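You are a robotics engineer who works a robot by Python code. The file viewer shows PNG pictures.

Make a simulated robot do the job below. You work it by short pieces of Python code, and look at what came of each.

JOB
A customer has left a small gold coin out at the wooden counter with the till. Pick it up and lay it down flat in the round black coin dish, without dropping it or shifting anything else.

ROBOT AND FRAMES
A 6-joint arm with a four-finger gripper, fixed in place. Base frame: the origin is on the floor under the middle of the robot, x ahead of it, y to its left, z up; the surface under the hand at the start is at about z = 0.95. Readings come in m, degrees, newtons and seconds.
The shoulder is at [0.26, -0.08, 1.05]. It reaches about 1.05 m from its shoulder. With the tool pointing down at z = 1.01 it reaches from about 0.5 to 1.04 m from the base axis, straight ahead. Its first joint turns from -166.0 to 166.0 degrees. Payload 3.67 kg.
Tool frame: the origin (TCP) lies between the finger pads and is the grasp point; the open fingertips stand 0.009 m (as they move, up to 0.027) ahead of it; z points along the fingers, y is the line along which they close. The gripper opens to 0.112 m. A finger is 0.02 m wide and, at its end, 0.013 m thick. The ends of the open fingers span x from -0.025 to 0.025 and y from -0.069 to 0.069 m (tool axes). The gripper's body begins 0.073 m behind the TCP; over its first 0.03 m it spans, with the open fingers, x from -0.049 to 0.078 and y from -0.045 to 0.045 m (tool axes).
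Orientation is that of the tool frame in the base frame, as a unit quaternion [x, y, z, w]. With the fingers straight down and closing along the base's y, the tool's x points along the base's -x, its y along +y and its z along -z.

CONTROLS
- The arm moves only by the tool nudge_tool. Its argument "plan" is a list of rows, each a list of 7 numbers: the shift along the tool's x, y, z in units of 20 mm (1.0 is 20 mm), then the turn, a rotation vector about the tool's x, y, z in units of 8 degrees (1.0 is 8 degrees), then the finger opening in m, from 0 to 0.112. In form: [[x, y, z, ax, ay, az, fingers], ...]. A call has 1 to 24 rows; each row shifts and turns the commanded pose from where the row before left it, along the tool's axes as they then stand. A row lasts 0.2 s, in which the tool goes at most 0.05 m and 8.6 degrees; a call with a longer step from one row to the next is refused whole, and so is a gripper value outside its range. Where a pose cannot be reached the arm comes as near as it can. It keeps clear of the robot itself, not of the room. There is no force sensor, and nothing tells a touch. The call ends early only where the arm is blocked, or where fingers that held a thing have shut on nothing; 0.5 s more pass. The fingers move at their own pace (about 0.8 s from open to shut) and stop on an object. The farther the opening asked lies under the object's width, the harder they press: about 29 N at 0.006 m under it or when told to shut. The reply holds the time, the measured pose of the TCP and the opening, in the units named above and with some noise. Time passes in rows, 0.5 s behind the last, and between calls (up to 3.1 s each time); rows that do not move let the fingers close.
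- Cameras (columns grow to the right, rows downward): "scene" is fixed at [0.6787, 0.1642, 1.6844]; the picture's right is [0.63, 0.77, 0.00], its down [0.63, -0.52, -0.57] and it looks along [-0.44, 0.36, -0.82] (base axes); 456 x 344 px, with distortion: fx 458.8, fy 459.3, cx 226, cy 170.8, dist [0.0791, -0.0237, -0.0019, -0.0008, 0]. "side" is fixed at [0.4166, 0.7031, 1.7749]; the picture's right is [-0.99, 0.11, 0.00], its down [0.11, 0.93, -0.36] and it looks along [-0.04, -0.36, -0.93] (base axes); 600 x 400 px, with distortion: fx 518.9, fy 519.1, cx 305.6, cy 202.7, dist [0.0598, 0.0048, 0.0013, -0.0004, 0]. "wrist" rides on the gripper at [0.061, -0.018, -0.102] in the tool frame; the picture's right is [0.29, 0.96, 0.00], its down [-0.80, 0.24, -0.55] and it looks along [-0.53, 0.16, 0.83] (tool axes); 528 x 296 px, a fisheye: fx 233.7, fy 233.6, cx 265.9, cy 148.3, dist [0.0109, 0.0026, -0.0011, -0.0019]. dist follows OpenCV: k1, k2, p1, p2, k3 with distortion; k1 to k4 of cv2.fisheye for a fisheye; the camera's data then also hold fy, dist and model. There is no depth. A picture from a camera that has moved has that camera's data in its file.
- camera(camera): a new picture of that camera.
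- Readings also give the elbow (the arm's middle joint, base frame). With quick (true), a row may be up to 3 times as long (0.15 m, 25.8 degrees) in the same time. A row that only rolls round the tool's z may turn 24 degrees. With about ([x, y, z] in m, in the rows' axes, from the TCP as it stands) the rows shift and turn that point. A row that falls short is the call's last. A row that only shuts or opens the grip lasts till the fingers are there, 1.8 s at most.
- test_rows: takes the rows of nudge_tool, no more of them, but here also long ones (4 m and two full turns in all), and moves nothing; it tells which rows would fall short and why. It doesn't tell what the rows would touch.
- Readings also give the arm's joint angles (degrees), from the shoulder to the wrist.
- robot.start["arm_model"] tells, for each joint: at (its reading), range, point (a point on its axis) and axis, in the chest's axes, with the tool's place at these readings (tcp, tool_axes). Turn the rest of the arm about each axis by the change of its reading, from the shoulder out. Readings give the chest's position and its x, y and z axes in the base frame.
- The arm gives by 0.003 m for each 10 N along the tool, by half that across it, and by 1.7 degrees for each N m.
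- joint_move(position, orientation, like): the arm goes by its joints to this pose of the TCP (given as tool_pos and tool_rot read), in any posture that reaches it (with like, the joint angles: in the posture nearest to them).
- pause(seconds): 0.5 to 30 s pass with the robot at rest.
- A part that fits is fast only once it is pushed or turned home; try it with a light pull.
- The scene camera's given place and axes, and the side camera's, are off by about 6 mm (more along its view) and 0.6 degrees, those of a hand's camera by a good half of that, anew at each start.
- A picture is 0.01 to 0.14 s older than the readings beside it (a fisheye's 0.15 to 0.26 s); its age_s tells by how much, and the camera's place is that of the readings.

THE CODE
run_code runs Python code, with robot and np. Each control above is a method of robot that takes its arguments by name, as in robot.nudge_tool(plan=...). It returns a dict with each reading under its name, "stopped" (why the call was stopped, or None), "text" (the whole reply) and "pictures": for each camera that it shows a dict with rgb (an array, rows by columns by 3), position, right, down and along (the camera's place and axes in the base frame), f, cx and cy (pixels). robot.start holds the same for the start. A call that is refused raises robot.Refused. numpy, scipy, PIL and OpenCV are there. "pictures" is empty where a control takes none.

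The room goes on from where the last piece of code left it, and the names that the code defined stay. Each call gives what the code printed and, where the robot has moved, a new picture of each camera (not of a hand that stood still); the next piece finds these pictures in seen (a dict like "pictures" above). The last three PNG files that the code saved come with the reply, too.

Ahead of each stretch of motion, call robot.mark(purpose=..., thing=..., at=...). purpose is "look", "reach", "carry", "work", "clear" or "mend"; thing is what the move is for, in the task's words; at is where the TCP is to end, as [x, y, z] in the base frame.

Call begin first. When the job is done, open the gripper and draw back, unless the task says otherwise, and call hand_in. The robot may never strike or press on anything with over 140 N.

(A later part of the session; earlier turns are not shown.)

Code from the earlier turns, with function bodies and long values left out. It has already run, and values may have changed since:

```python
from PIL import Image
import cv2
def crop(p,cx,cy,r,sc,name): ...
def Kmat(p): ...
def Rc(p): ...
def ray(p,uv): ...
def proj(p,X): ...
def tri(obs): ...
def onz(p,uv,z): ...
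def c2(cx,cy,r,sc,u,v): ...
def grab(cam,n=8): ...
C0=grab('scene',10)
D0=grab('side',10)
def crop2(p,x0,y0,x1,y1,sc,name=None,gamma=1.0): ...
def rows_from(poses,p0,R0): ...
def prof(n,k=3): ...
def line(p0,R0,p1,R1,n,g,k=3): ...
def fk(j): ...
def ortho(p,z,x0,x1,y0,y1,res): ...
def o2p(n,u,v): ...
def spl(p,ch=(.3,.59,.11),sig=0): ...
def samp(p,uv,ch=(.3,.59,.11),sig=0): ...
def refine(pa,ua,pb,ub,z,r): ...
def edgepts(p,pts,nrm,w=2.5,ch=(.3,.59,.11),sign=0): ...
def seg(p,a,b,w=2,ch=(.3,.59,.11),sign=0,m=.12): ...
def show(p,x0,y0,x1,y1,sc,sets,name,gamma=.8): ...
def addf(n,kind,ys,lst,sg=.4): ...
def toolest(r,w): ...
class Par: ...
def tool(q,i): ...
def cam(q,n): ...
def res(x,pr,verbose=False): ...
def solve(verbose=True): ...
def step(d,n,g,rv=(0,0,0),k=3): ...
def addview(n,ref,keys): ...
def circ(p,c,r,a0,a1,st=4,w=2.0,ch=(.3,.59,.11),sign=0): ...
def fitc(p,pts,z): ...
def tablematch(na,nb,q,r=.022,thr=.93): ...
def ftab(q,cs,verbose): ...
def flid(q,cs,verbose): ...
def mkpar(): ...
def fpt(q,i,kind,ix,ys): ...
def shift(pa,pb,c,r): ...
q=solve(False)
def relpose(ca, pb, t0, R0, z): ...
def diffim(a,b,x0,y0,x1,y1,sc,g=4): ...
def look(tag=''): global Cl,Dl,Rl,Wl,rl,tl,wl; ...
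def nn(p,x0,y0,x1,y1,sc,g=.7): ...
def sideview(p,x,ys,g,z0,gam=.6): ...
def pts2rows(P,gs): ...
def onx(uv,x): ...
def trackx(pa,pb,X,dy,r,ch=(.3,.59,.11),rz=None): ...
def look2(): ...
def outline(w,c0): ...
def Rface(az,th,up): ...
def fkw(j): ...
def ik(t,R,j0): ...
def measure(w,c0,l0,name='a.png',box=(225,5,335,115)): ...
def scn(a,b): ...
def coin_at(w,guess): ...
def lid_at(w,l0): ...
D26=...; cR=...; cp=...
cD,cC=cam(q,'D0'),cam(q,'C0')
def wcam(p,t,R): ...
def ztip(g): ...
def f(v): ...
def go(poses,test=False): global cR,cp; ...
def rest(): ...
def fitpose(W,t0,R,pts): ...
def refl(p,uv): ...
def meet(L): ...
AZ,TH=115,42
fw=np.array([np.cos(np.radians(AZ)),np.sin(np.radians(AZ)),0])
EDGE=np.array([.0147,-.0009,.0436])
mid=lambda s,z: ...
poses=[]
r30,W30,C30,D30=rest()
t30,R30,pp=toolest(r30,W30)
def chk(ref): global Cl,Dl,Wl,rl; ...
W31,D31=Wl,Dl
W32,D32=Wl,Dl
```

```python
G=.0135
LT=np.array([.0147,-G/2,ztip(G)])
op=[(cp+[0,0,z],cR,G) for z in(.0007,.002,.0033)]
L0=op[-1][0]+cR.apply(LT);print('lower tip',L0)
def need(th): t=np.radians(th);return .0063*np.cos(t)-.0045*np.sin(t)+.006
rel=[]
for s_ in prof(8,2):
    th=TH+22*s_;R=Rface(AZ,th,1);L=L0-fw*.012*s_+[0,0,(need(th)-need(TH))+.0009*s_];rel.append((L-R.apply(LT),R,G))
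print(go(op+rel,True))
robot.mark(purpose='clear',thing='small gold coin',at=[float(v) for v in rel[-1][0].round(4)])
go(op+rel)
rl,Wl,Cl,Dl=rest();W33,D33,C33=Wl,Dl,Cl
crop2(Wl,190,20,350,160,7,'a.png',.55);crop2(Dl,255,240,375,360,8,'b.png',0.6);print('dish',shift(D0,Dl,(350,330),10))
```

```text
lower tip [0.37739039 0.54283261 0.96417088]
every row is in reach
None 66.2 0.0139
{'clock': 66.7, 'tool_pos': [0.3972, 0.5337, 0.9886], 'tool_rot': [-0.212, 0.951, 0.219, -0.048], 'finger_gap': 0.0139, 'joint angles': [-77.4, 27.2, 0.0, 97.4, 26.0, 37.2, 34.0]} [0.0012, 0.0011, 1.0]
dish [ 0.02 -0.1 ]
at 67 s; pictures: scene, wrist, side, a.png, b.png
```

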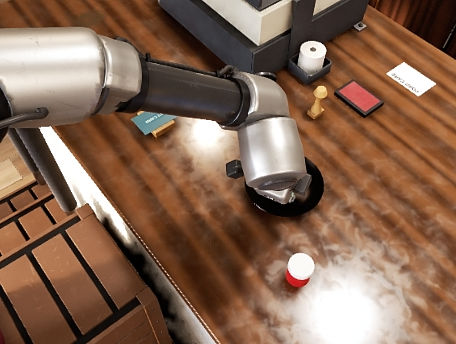

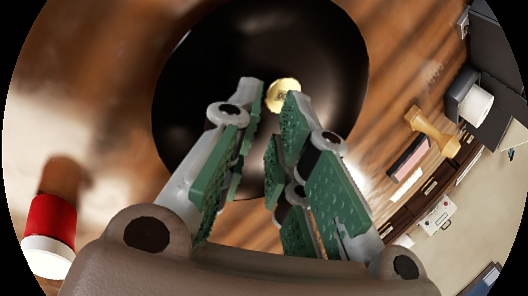

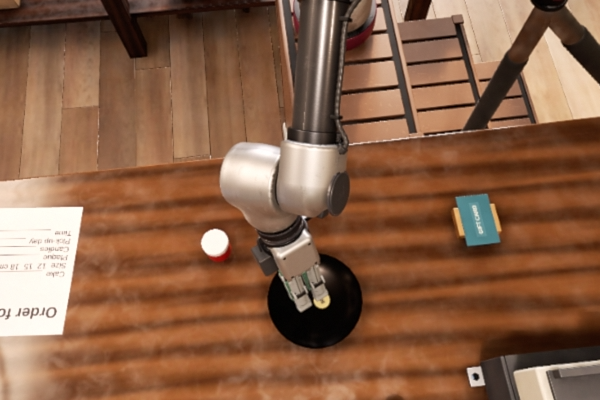

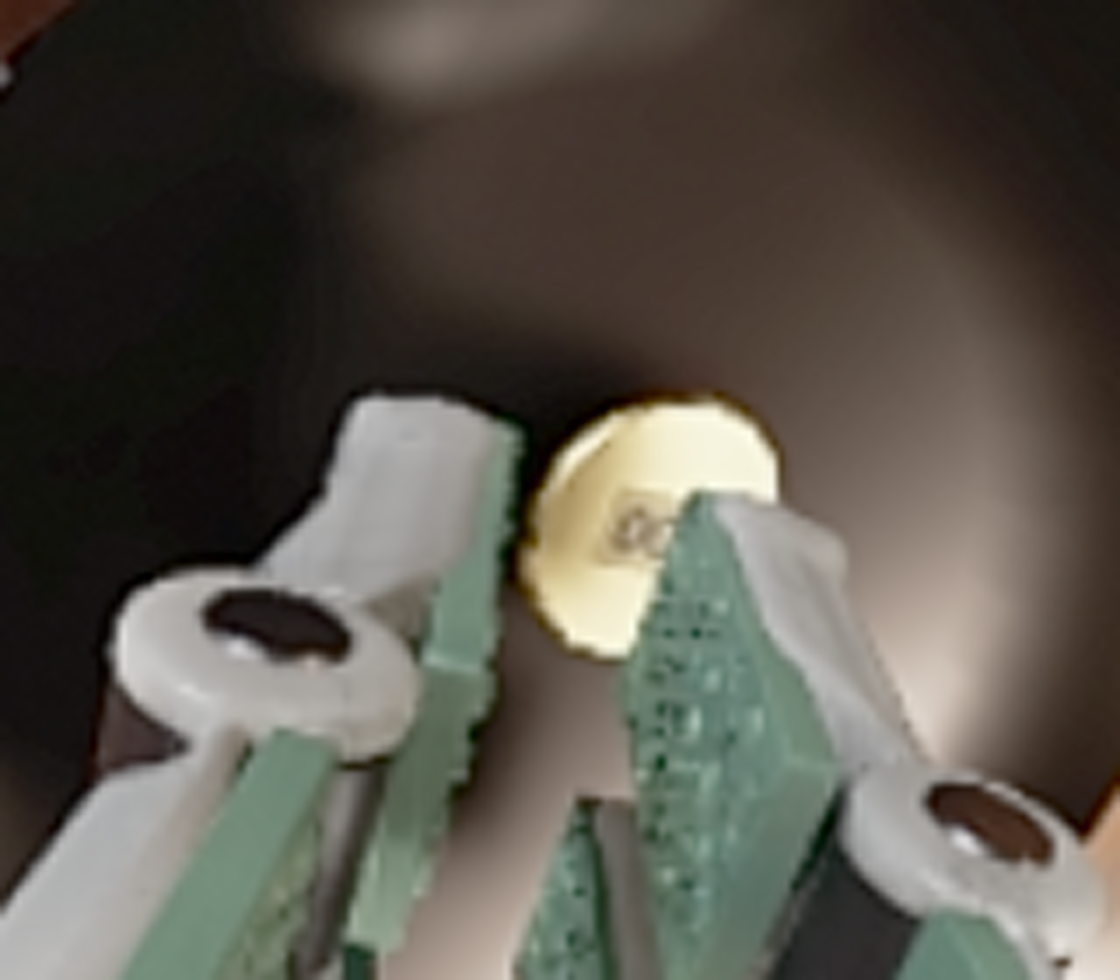

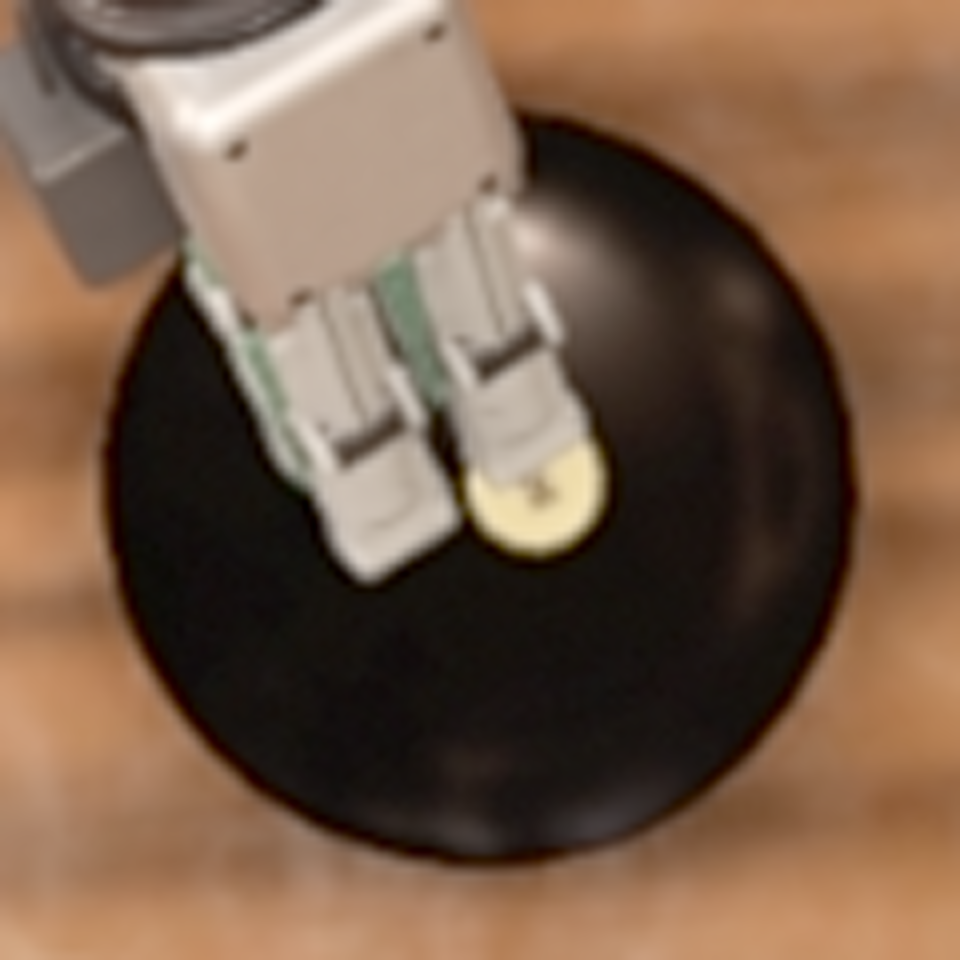

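```python
end=cp+[-.02,-.075,.16]
ps=line(cp,cR,end,Rface(AZ,80,1),9,G)
poses=[]
for i,((t,R,g),s_) in enumerate(zip(ps,prof(9))):
    t=np.r_[cp[:2]+(end-cp)[:2]*s_**1.6,t[2]];poses.append((t,R,G if i<4 else .112))
print(go(poses,True))
robot.mark(purpose='clear',thing='small gold coin',at=[float(v) for v in end.round(4)])
go(poses);rl,Wl,Cl,Dl=rest()
def blob(p,box):
    x0,y0,x1,y1=box;a=p['rgb'][y0:y1,x0:x1];m=((a[...,0]>140)&(a[...,1]>125)&(a[...,1]-a[...,2]>18)).astype(np.uint8)
    cs,_=cv2.findContours(m,cv2.RETR_EXTERNAL,cv2.CHAIN_APPROX_NONE);c=max(cs,key=cv2.contourArea);e=cv2.fitEllipse(c);return np.array(e[0])+[x0,y0],e[1]
u,ax=blob(Dl,(300,280,345,320));X=onz(cD,u,.957);print(u,ax,X,'from dish centre mm',(X-q['dish'][:3])[:2]*1000)
t,R,_=toolest(rl,Wl);wf=wcam(Wl,t,R);ims=[]
for c in (dict(cD,rgb=Dl['rgb']),dict(cC,rgb=Cl['rgb']),wf):
    im=np.clip(ortho(c,.957,.294,.474,.46,.64,.0003),0,255).astype(np.uint8)[:600,:600].copy();ims.append(im)
    e=circ(c,X,.013,0,360,10,w=3,sign=-1);P_=onz(c,e,.957)[:,:2]*1000;print(cv2.fitEllipse(P_.astype(np.float32)))
Image.fromarray(np.hstack(ims)).save('a.png')
print('jar',shift(D0,Dl,(218,257),6),'dish',shift(D0,Dl,(350,330),10),'card',shift(D0,Dl,(477,220),20),'stamp',shift(C0,Cl,(318,100),14))
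```

```text
every row is in reach
None 69.4 0.1116
{'clock': 69.9, 'tool_pos': [0.3773, 0.4587, 1.1483], 'tool_rot': [-0.216, 0.973, 0.086, -0.019], 'finger_gap': 0.1116, 'joint angles': [-82.7, 13.9, 0.0, 91.6, 5.7, 65.9, 55.8]} [0.0011, 0.0009, 1.0]
[321.38725471 299.59323311] (15.390076637268066, 15.722411155700684) [0.37284608 0.5506358  0.957     ] from dish centre mm [-11.04066385   0.43884822]
((373.0406188964844, 550.5948486328125), (26.281160354614258, 26.5444393157959), 169.28050231933594)
((373.39166259765625, 550.0908813476562), (25.347745895385742, 26.62312126159668), 19.379106521606445)
((373.2183532714844, 550.2611083984375), (25.71567153930664, 26.87551498413086), 164.03814697265625)
jar [-1.03 -1.55] dish [ 0.   -0.01] card [ 0.02 -0.03] stamp [ 0.01 -0.  ]
at 70 s; pictures: scene, wrist, side, a.png
```

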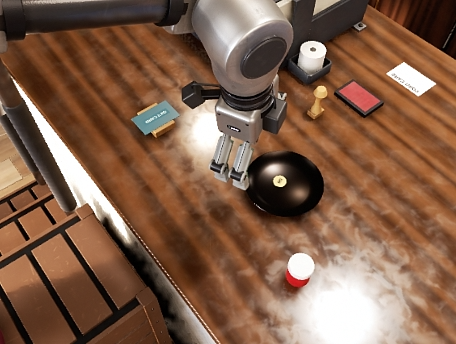

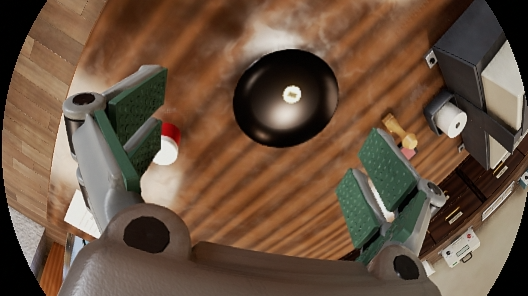

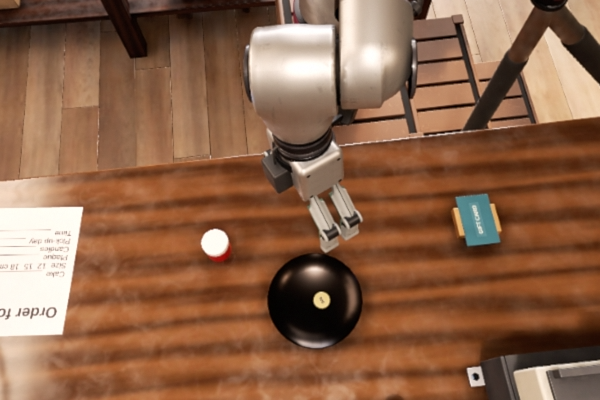

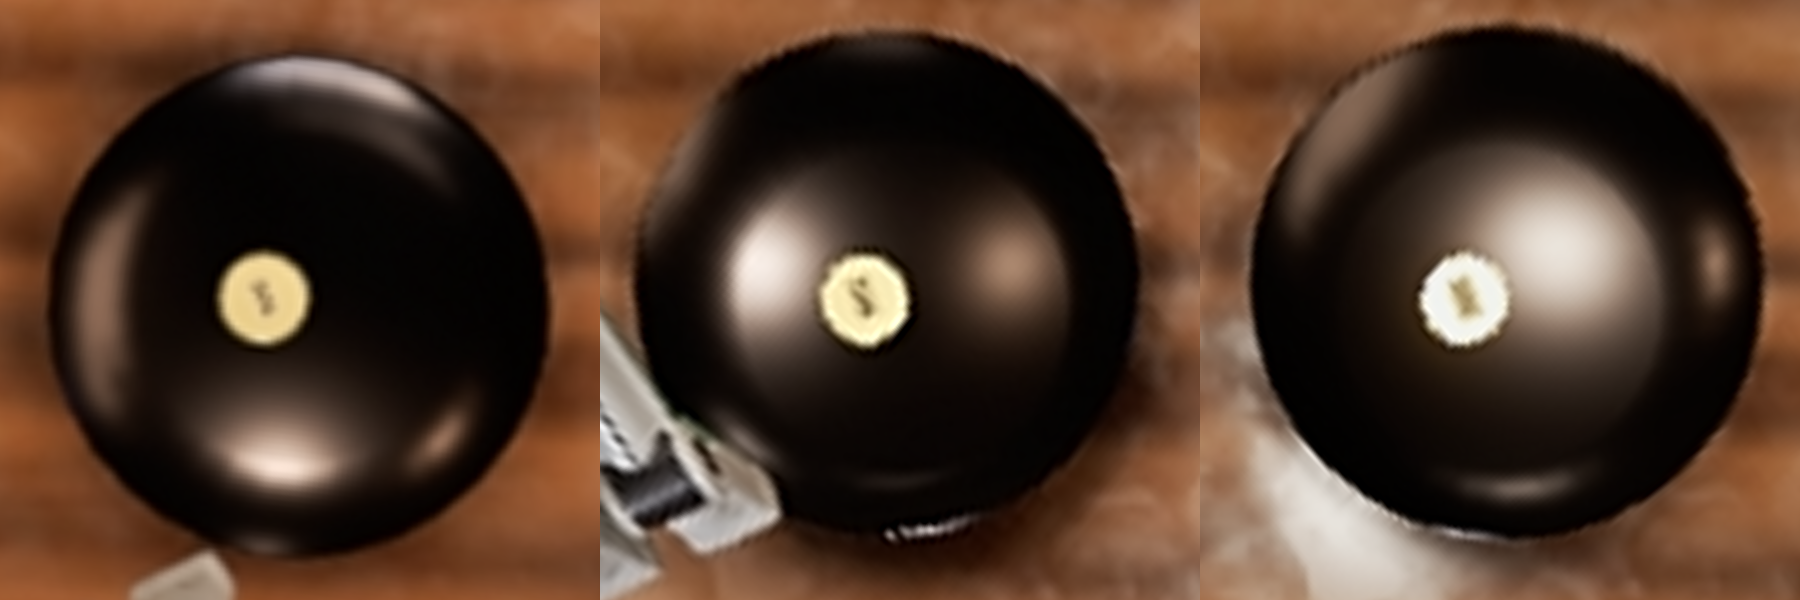

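Request:
hand_in()

```text
Handed in.
```

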